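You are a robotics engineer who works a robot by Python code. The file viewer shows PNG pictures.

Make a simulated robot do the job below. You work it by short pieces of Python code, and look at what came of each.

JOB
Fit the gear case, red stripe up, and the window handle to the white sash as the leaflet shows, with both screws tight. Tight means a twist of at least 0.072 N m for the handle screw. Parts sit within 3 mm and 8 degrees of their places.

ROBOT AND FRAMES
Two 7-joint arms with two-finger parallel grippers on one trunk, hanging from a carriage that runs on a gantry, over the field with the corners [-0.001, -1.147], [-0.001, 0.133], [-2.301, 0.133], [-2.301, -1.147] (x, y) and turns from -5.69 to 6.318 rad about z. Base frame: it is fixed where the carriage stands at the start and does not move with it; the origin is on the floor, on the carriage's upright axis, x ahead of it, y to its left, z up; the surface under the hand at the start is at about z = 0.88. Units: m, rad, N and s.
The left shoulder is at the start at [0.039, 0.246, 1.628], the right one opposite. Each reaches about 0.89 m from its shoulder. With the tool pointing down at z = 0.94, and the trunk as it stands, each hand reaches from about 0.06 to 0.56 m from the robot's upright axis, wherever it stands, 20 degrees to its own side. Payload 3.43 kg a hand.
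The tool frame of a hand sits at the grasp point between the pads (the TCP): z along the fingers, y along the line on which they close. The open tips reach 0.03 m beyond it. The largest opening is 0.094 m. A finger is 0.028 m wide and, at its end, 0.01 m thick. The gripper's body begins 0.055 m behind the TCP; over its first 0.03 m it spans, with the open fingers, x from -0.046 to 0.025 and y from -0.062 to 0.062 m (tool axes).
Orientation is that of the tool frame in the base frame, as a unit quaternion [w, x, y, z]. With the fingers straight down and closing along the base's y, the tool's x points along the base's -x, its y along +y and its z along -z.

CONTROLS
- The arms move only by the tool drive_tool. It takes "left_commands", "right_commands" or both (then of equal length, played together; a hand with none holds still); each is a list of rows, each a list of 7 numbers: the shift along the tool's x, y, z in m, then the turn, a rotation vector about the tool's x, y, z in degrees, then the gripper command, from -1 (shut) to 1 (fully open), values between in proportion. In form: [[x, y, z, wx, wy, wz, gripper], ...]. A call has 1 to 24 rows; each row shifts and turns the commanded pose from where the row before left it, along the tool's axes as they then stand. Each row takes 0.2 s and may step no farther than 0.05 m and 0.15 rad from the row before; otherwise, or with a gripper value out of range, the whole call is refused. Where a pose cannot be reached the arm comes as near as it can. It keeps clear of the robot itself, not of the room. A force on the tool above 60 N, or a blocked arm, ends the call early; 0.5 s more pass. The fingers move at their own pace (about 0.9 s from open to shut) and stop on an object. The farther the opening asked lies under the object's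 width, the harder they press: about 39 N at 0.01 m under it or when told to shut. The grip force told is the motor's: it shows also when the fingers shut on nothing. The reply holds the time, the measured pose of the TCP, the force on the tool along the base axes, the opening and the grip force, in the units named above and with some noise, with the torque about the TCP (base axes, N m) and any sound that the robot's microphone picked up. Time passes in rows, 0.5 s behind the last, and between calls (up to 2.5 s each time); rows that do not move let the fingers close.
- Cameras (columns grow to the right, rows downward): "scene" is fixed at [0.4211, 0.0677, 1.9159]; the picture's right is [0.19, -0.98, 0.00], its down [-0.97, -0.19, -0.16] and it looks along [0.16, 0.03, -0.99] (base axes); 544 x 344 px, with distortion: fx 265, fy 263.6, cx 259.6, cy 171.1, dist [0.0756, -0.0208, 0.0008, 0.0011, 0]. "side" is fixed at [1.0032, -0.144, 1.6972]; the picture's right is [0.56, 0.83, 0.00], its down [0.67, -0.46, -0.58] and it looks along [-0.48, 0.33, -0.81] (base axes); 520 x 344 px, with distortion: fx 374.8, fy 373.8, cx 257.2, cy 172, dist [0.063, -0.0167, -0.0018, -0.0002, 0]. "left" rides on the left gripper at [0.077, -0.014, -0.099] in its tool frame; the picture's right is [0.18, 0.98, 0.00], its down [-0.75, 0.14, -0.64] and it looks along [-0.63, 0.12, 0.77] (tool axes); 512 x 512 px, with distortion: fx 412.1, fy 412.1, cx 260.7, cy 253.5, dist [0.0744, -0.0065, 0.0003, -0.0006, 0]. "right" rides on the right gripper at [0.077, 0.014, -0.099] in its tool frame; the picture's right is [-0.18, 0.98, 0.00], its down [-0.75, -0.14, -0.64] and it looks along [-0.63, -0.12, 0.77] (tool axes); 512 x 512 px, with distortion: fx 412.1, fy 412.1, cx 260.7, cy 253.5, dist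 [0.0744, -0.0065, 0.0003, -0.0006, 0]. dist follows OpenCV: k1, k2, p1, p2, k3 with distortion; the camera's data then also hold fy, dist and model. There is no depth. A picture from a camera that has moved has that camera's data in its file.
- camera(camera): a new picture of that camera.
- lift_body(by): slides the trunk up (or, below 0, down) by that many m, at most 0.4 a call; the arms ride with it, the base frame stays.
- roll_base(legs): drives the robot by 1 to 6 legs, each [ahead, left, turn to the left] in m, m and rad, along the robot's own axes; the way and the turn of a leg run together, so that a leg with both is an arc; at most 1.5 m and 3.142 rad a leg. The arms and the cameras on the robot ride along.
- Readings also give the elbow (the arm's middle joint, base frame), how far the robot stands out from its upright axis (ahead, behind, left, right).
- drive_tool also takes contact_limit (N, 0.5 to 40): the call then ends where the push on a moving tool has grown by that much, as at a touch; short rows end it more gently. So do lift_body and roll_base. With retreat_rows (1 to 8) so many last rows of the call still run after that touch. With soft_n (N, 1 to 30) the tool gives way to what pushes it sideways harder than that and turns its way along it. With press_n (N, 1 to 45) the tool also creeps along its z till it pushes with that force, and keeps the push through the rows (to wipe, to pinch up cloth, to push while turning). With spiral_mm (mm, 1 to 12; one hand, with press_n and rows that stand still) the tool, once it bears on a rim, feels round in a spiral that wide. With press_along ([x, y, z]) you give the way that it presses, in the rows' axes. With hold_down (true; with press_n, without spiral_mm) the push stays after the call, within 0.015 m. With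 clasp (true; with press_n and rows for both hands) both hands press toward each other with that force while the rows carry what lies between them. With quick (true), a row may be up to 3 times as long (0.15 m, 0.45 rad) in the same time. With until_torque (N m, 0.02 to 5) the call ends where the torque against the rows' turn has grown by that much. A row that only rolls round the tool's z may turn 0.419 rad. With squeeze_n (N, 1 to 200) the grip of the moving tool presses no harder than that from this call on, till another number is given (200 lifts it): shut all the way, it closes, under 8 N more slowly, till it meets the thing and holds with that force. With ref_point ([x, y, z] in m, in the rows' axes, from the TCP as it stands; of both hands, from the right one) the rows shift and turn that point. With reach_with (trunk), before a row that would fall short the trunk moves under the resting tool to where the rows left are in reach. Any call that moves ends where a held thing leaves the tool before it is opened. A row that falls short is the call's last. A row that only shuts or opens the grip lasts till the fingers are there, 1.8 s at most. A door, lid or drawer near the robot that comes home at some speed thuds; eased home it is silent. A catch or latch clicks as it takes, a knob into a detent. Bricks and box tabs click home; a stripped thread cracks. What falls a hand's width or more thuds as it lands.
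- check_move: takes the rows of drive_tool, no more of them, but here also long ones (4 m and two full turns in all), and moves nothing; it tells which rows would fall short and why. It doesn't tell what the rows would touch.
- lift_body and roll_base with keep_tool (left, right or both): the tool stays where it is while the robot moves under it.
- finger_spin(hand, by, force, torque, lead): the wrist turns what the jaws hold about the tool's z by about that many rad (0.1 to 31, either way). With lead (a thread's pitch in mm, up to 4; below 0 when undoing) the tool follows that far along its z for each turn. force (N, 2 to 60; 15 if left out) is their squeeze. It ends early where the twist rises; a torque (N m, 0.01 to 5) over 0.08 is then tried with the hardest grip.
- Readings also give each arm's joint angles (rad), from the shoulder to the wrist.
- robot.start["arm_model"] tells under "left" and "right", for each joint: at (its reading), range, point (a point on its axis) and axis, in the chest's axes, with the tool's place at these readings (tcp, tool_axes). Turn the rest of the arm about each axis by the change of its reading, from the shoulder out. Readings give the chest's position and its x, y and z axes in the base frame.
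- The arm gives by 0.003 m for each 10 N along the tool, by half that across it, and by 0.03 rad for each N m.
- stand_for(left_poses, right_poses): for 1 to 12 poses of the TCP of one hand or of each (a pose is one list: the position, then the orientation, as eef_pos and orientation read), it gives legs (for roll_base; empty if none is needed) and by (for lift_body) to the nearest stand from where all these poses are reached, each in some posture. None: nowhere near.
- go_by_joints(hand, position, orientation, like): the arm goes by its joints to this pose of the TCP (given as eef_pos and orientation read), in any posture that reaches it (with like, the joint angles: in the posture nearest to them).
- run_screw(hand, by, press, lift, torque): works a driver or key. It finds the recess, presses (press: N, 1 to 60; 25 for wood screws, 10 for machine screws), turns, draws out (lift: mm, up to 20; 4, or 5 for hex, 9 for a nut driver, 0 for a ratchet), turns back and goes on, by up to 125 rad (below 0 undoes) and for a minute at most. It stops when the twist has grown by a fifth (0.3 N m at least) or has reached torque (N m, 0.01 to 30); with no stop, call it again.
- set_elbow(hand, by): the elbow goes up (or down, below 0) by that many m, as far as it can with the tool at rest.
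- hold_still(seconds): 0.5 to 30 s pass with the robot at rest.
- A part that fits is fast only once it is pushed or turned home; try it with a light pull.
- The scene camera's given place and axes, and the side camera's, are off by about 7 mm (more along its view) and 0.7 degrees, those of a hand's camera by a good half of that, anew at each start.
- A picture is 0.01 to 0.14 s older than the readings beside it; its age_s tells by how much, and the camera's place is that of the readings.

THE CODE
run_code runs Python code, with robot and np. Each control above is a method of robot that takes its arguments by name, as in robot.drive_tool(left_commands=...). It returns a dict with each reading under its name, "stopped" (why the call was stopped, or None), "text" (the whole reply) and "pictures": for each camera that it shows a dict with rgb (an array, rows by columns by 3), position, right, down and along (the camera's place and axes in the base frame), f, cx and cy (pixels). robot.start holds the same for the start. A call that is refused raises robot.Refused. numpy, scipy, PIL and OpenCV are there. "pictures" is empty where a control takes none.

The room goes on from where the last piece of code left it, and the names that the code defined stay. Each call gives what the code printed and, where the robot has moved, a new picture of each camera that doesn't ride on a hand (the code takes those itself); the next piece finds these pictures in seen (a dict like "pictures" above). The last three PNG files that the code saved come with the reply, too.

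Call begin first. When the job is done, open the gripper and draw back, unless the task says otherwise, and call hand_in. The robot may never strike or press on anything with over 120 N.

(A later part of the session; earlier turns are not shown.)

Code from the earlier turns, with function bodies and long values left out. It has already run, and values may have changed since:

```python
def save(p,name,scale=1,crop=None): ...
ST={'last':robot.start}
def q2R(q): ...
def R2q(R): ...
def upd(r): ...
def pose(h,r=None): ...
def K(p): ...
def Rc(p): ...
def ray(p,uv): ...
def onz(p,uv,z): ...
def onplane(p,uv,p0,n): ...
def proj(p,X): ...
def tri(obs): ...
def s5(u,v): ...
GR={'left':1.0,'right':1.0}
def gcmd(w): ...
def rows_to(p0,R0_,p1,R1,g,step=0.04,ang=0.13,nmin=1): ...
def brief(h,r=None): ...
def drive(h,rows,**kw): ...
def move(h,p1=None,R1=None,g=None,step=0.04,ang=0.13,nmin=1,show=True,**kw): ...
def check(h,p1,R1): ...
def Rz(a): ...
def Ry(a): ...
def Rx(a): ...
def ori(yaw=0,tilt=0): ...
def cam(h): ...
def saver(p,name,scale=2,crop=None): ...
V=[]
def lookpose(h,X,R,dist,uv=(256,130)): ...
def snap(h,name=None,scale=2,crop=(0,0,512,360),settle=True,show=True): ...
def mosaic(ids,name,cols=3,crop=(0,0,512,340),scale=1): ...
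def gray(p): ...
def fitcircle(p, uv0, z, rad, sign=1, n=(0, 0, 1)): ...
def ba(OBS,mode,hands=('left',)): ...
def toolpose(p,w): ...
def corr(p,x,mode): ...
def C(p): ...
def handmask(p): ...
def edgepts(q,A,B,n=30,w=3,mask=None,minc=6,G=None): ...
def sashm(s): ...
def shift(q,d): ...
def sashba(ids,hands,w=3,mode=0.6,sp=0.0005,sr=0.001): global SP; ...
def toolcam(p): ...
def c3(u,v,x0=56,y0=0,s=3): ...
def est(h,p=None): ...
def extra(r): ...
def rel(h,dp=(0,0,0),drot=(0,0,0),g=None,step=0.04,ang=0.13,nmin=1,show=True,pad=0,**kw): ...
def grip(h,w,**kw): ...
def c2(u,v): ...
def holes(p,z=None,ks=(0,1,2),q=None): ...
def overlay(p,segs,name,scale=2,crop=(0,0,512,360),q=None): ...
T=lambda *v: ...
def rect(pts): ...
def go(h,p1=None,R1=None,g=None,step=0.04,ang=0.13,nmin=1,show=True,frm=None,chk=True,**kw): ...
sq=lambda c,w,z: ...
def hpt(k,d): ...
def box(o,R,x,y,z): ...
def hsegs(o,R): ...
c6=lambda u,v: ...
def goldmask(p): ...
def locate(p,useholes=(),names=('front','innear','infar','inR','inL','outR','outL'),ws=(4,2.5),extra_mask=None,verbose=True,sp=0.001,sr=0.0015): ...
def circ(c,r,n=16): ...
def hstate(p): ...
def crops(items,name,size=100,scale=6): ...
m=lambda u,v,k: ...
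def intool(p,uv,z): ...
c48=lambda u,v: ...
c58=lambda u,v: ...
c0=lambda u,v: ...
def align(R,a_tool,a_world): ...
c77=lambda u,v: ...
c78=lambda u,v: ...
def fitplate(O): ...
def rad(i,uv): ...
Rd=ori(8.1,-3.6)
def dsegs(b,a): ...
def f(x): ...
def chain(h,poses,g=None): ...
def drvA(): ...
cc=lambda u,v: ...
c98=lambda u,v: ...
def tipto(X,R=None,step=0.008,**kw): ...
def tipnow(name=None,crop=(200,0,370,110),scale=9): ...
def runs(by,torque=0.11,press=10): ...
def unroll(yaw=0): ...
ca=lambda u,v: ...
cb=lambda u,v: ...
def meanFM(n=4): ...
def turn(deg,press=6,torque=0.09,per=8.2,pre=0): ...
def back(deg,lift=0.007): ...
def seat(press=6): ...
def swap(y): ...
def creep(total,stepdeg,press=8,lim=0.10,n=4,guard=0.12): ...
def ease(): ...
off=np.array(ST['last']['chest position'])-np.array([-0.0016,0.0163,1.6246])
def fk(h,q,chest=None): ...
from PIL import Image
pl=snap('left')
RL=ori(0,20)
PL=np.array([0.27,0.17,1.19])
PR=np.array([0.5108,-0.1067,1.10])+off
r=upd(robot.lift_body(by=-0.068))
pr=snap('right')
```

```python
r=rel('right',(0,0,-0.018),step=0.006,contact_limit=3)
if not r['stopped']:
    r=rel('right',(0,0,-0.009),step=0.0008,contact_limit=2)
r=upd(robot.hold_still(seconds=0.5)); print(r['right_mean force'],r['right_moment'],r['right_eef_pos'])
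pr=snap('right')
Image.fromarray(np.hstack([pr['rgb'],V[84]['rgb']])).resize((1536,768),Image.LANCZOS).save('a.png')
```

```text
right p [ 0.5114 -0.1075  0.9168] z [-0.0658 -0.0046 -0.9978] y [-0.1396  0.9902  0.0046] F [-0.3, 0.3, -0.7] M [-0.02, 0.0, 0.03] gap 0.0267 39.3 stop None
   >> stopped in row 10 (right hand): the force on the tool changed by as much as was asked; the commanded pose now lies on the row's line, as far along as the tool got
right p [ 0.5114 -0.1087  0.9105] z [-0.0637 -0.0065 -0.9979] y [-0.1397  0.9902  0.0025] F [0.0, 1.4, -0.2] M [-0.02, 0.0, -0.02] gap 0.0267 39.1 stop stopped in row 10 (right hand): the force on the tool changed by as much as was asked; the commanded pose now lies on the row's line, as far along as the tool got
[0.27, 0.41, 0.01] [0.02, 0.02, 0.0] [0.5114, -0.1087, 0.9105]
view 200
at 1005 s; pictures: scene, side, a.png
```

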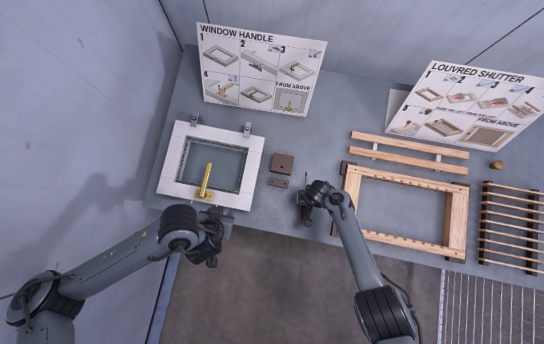

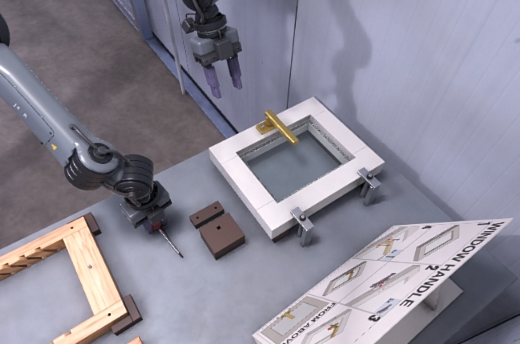

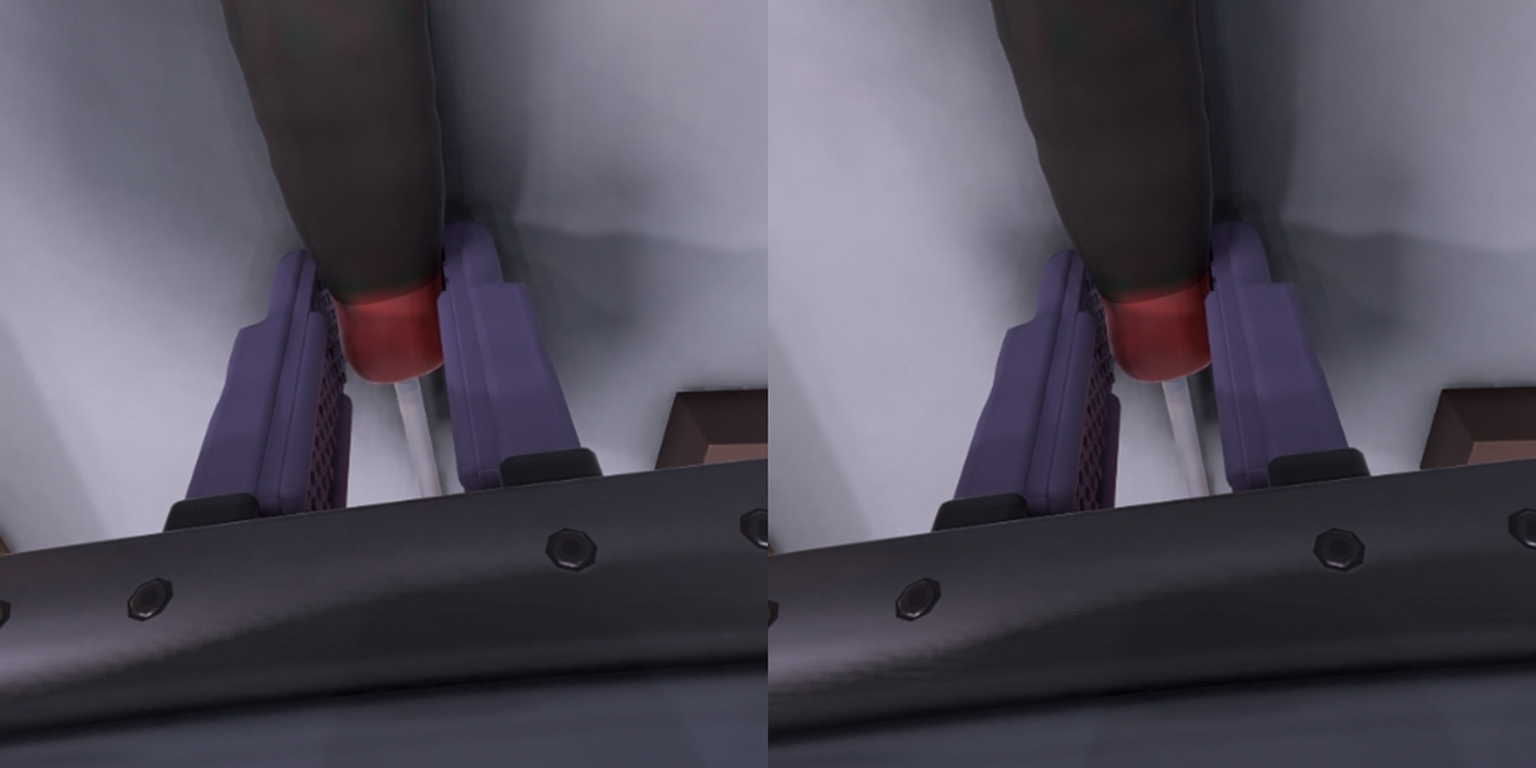

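```python
grip('right',0.031)
r=upd(robot.hold_still(seconds=1.5)); a=snap('right')['rgb']
grip('right',0.038)
r=upd(robot.hold_still(seconds=1.5)); b=snap('right')['rgb']
grip('right',0.05)
r=upd(robot.hold_still(seconds=2)); c=snap('right')['rgb']
Image.fromarray(np.hstack([a,b,c])).save('a.png')
```

```text
right p [ 0.5113 -0.1087  0.9105] z [-0.0637 -0.0065 -0.9979] y [-0.1397  0.9902  0.0025] F [0.6, 0.1, 0.6] M [0.02, 0.01, -0.03] gap 0.0303 0.0 stop None
view 201
right p [ 0.5114 -0.1087  0.9105] z [-0.0637 -0.0065 -0.9979] y [-0.1397  0.9902  0.0025] F [0.3, -0.4, 0.7] M [0.0, -0.02, 0.04] gap 0.0375 0.1 stop None
view 202
right p [ 0.5114 -0.1087  0.9105] z [-0.0638 -0.0045 -0.998 ] y [-0.1396  0.9902  0.0045] F [0.2, 0.5, -0.2] M [-0.02, 0.02, 0.03] gap 0.0496 0.2 stop None
view 203
at 1014 s; pictures: scene, side, a.png
```

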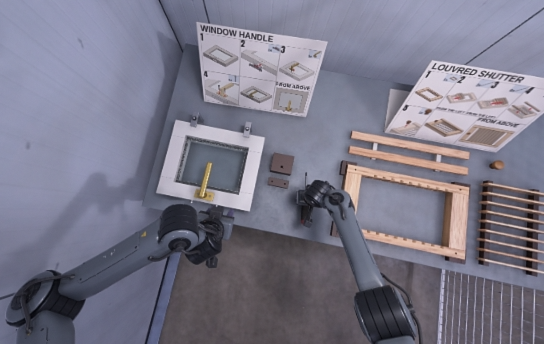

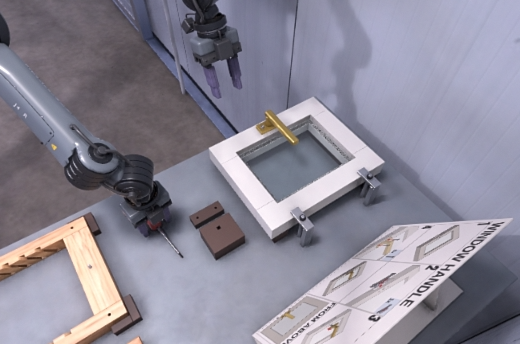

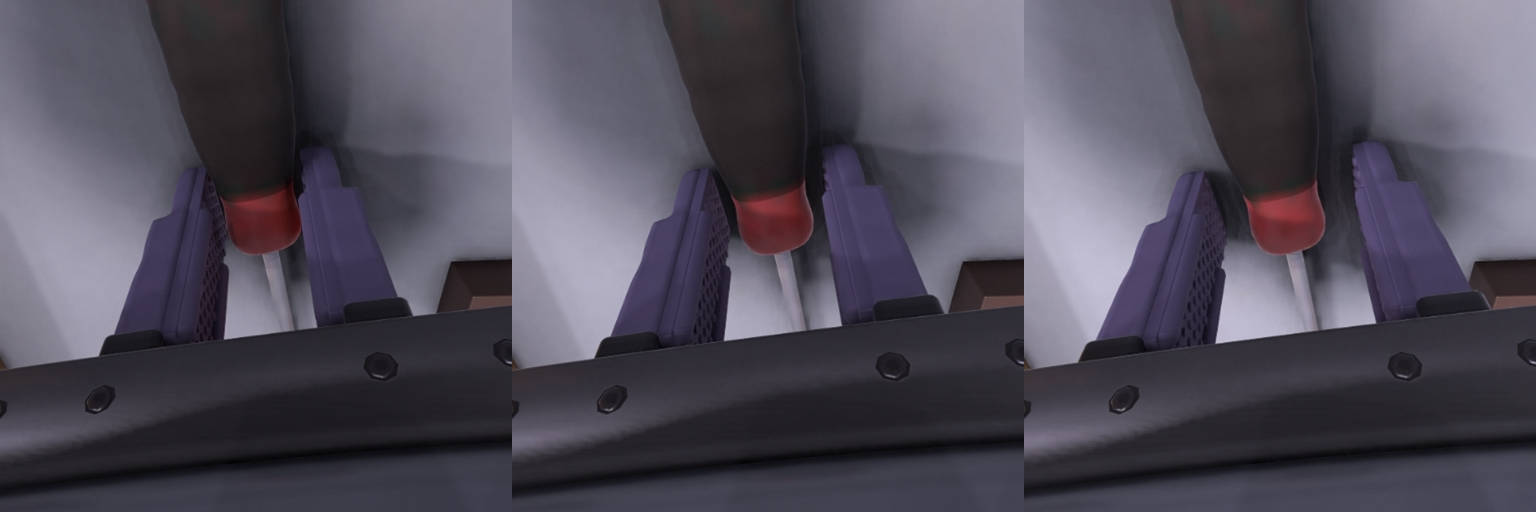

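```python
rel('right',(0,0,0.04),step=0.012)
rel('right',(0,0,0.08),step=0.025,pad=1)
pr=snap('right')
Image.fromarray(np.hstack([pr['rgb'],V[82]['rgb']])).save('b.png')
r=upd(robot.roll_base(legs=[[-0.13,0,0]])); extra(r); brief('left'); brief('right')
for tilt in (20,30,40):
    R=ori(0,tilt); P=lookpose('left',T(-0.012,0,0),R,0.20,(256,110)); print(tilt,P,check('left',P,R))
```

```text
right p [ 0.5099 -0.1068  0.9508] z [-0.0638 -0.0045 -0.998 ] y [-0.1396  0.9902  0.0045] F [0.8, -0.2, -0.3] M [0.02, -0.02, 0.04] gap 0.0498 0.1 stop None
right p [ 0.5097 -0.109   1.031 ] z [-0.0638 -0.0045 -0.998 ] y [-0.1396  0.9902  0.0045] F [-0.4, 0.5, 0.8] M [0.04, -0.01, 0.04] gap 0.0498 0.0 stop None
view 204
left p [0.2717 0.1708 1.1221] z [ 0.3426 -0.002  -0.9395] y [ 0.0003  1.     -0.002 ] F [0.1, -0.5, 0.0] M [-0.01, 0.0, 0.0] gap 0.0455 0.0 stop None
right p [ 0.3819 -0.1071  1.0302] z [-0.0637 -0.0065 -0.998 ] y [-0.1416  0.9899  0.0025] F [0.0, 0.6, -0.1] M [-0.04, 0.0, 0.01] gap 0.0498 0.0 stop None
20 [0.4178 0.2664 1.044 ] every row is in reach
30 [0.4033 0.2664 1.0386] every row is in reach
40 [0.3901 0.2664 1.0308] every row is in reach
at 1018 s; pictures: scene, side, b.png
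```

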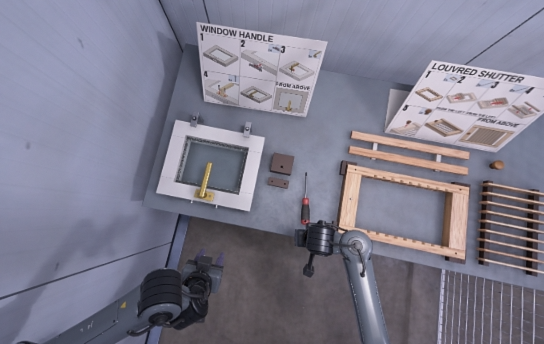

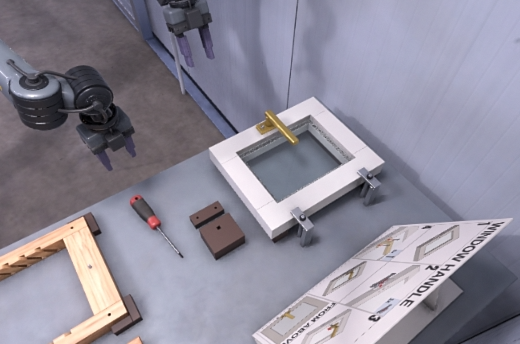

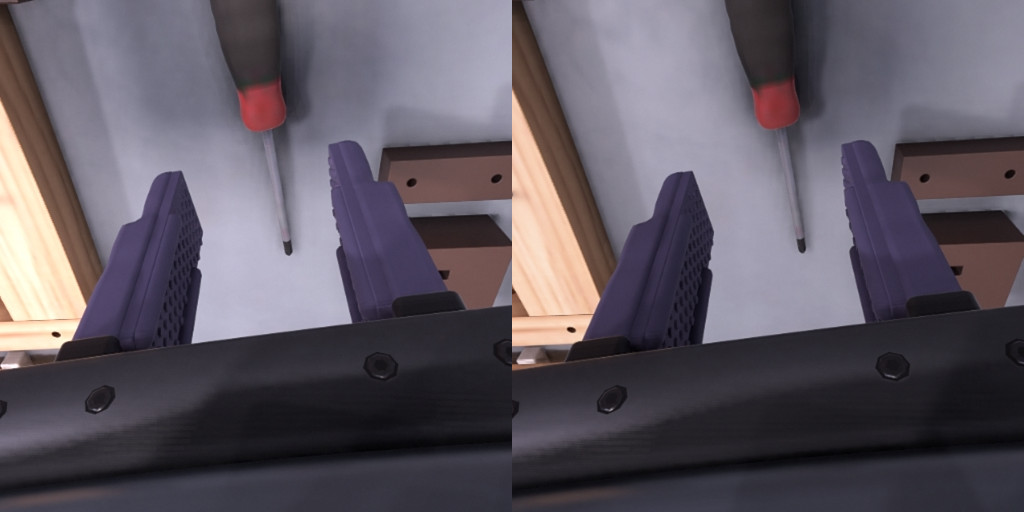

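```python
grip('left',0.09)
go('left',(0.32,0.21,1.06),ori(0,25),step=0.02); print(ST['last']['left_elbow'],ST['last']['stands out'])
if ST['last']['left_elbow'][1]<0.45:
    go('left',(0.365,0.255,1.02),ori(0,28),step=0.015); print(ST['last']['left_elbow'],ST['last']['stands out'])
robot.hold_still(seconds=0.5)
p=snap('left'); 
from PIL import Image
Image.fromarray(p['rgb'][::-1,::-1]).resize((1280,1280),Image.LANCZOS).save('a.png')
```

```text
left p [0.2712 0.1707 1.1221] z [ 0.3426 -0.002  -0.9395] y [ 0.0003  1.     -0.002 ] F [-0.6, 0.3, -0.2] M [-0.01, -0.02, -0.01] gap 0.0899 0.0 stop None
left p [0.3196 0.209  1.0615] z [ 0.4255  0.002  -0.905 ] y [-0.0004  1.      0.002 ] F [-0.4, -0.3, -0.3] M [0.01, -0.01, -0.01] gap 0.0899 0.1 stop None
   err mm [-0.3158 -0.3311  0.5378] deg [ 0.1693 -0.143   0.0124]
[0.0253, 0.4545, 1.3471] [0.568, 0.094, 0.57, 0.306]
view 205
at 1022 s; pictures: scene, side, a.png
```

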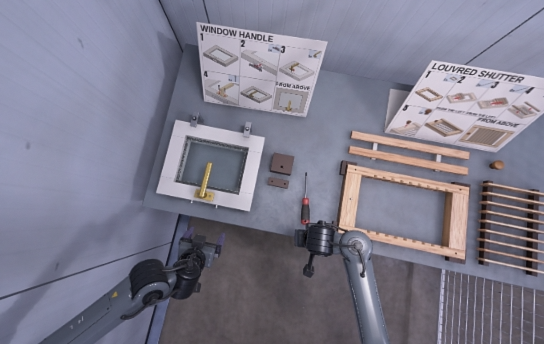

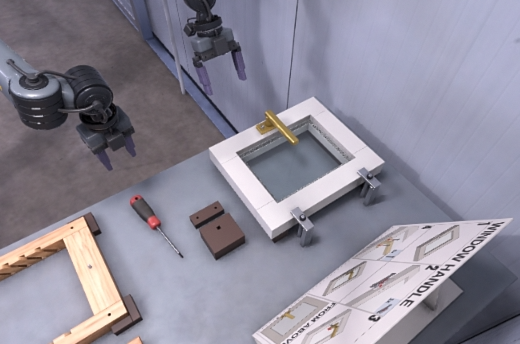

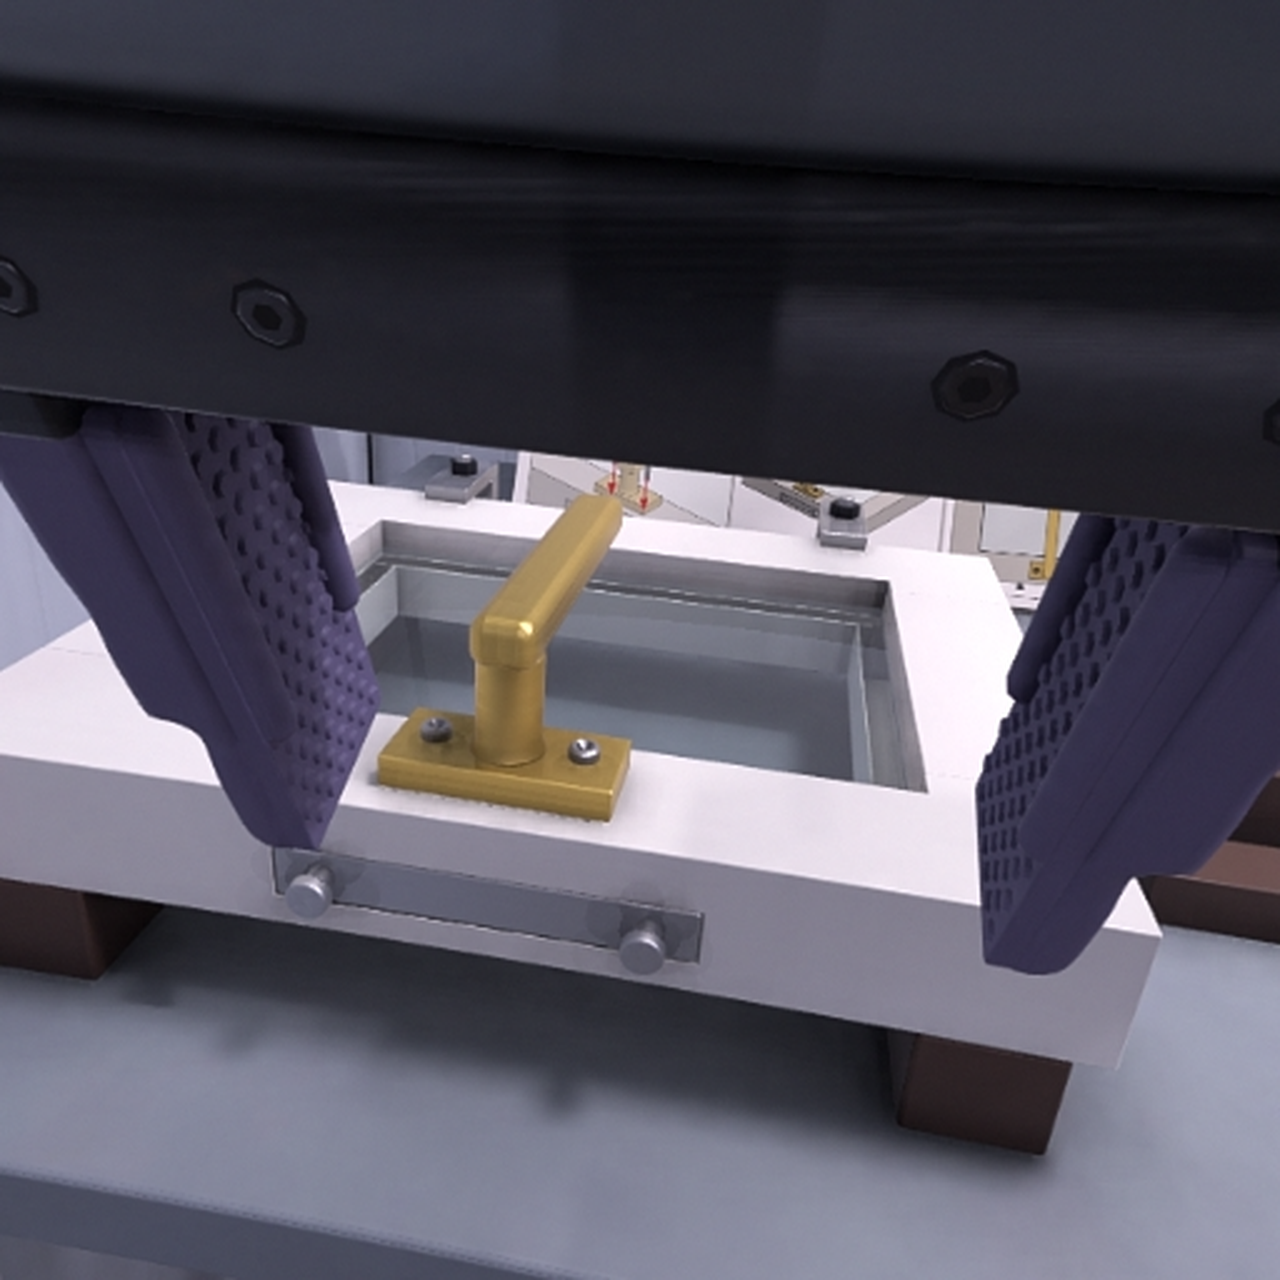

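```python
im=p['rgb'][::-1,::-1]
Image.fromarray(im[230:410,90:310]).resize((1320,1080),Image.LANCZOS).save('a.png')
grip('right',0.094); grip('left',0.094)
r=upd(robot.roll_base(legs=[[-0.12,-0.05,0]])); extra(r); print(r['stopped'],r['robot x, y, heading'])
r=upd(robot.lift_body(by=0.06)); extra(r); brief('left'); brief('right')
r=upd(robot.hold_still(seconds=3))
s1=robot.camera(camera='side')['pictures']['side']['rgb']; s2=robot.camera(camera='scene')['pictures']['scene']['rgb']
Image.fromarray(np.hstack([robot.start['pictures']['side']['rgb'],s1])).resize((1820,602),Image.LANCZOS).save('b.png')
Image.fromarray(np.hstack([robot.start['pictures']['scene']['rgb'],s2])).resize((1904,602),Image.LANCZOS).save('c.png')
```

```text
right p [ 0.3815 -0.107   1.0304] z [-0.0637 -0.0065 -0.9979] y [-0.1397  0.9902  0.0025] F [-0.2, 0.5, 0.4] M [0.02, -0.01, -0.03] gap 0.0935 0.1 stop None
left p [0.32   0.2092 1.0615] z [ 0.4255  0.0039 -0.905 ] y [-0.0009  1.      0.0039] F [0.0, 0.0, 0.1] M [-0.01, 0.02, 0.01] gap 0.0941 0.0 stop None
None [-0.2465, -0.0832, 0.002]
left p [0.203  0.1609 1.1206] z [ 0.4255  0.0039 -0.905 ] y [-0.0009  1.      0.0039] F [0.0, -0.4, 0.0] M [0.01, 0.0, 0.02] gap 0.0941 0.0 stop None
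right p [ 0.261  -0.1574  1.0912] z [-0.0655 -0.0087 -0.9978] y [-0.1417  0.9899  0.0007] F [0.1, -0.1, 1.5] M [-0.03, 0.0, -0.05] gap 0.0935 0.1 stop None
at 1029 s; pictures: scene, side, a.png, b.png, c.png
```

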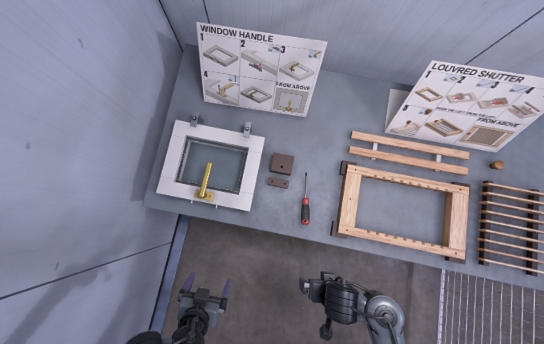

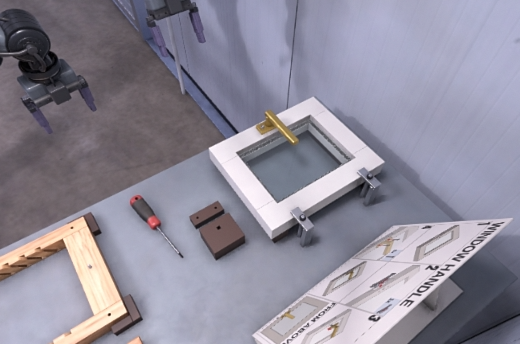

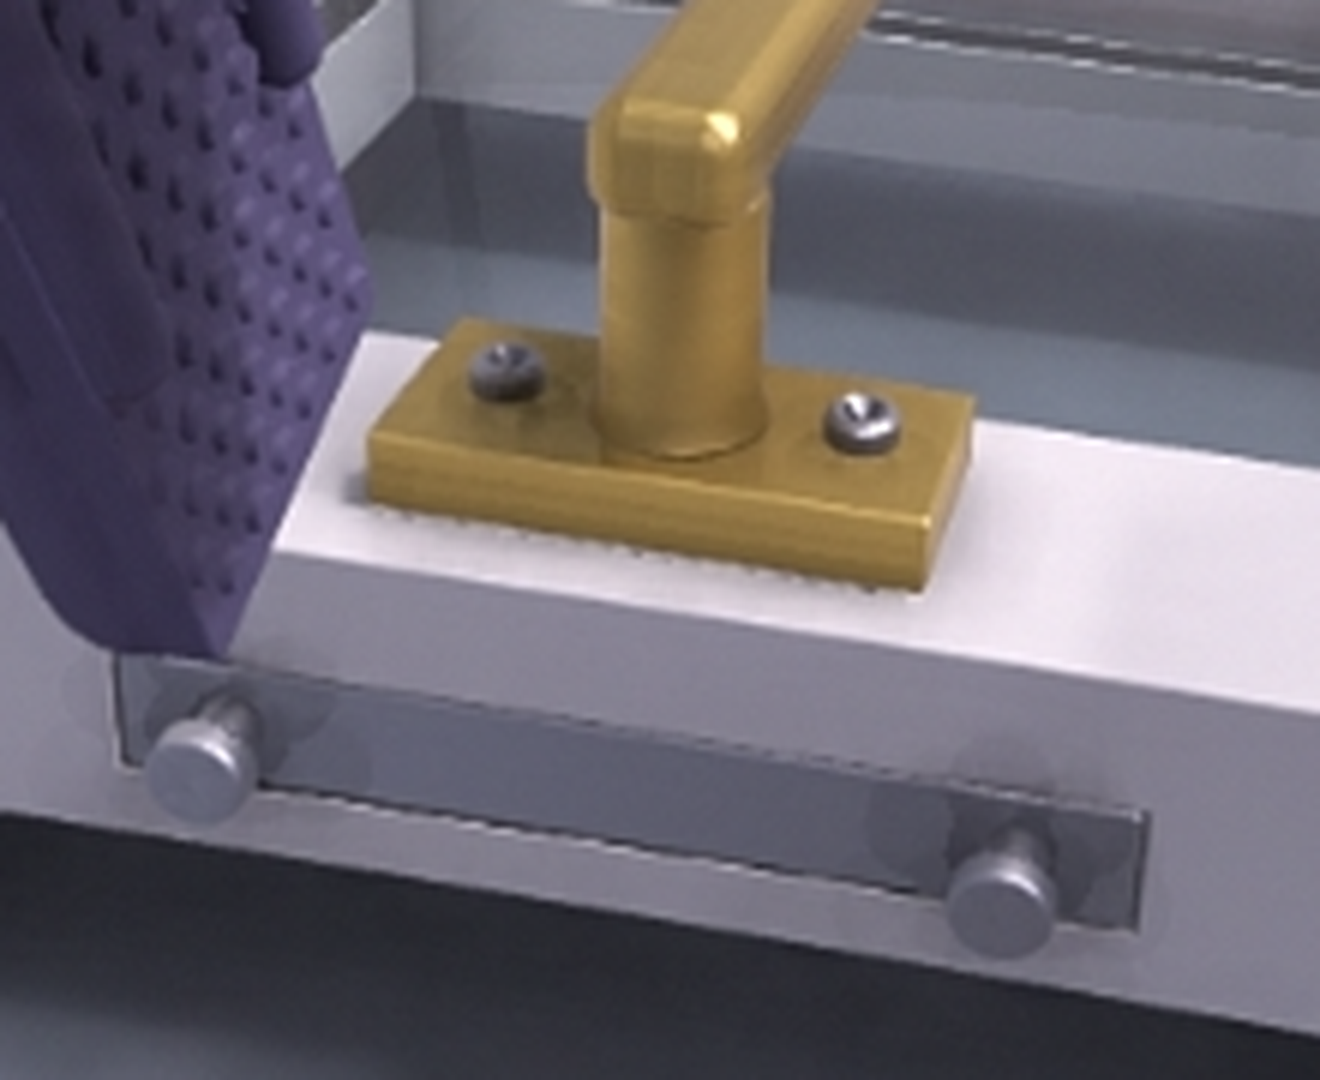

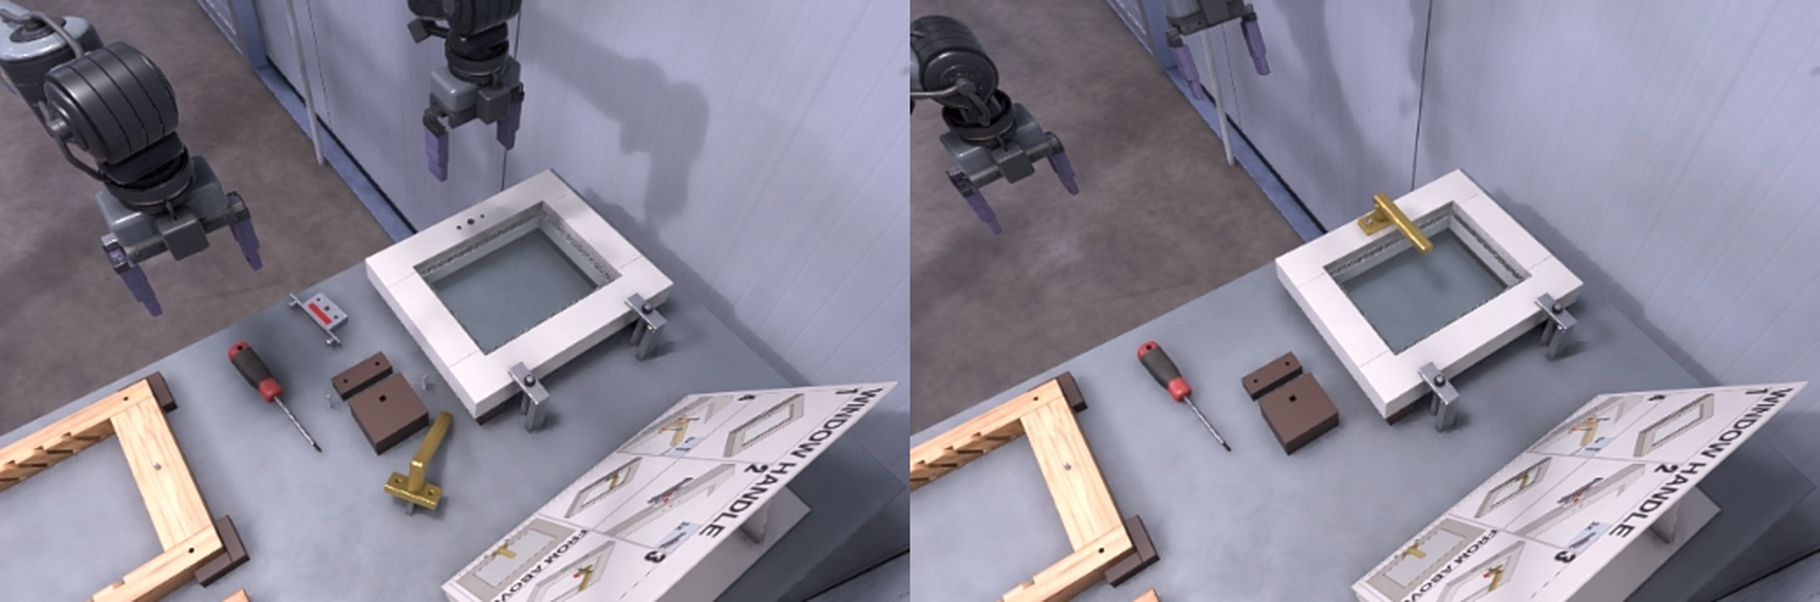

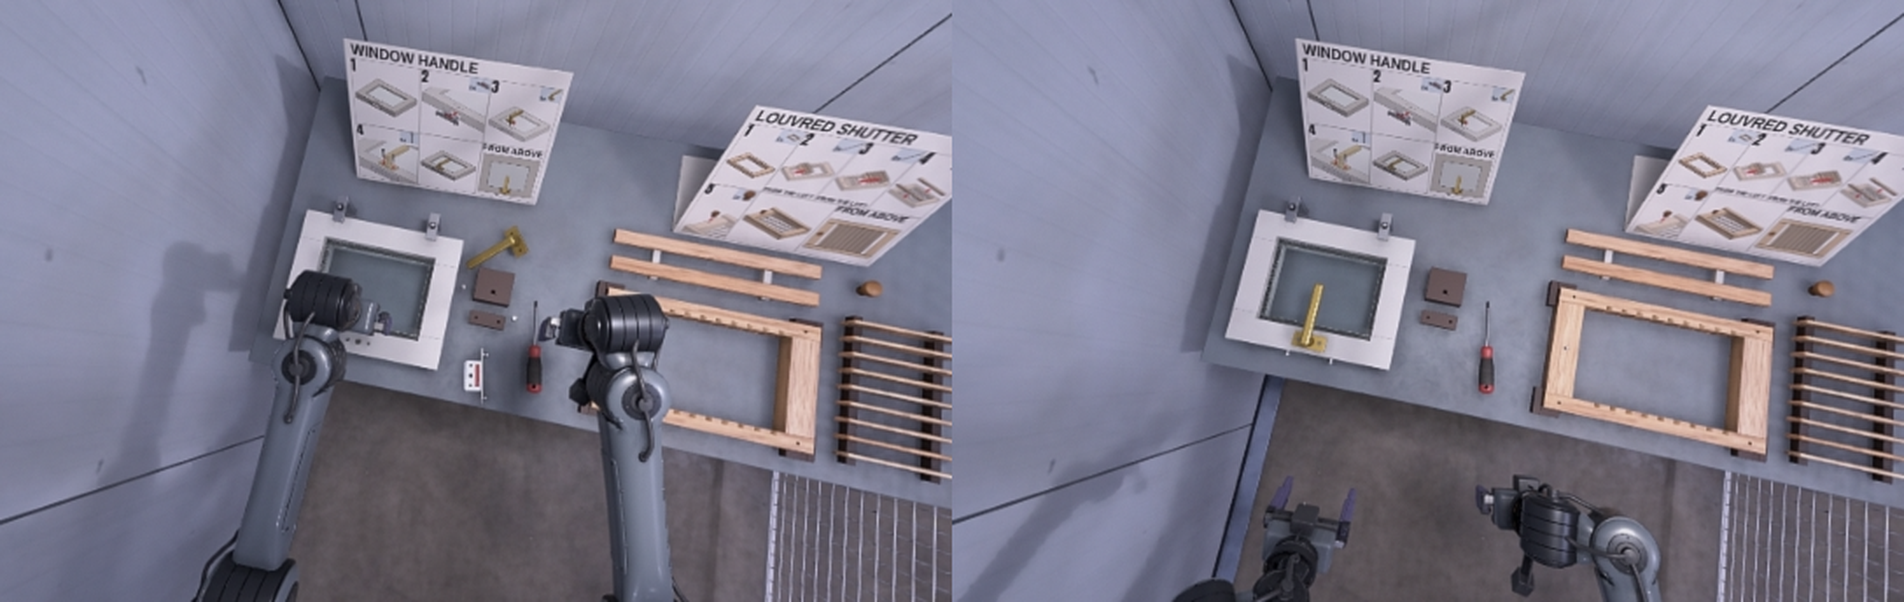

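Request:
hand_in()

```text
Handed in.
```

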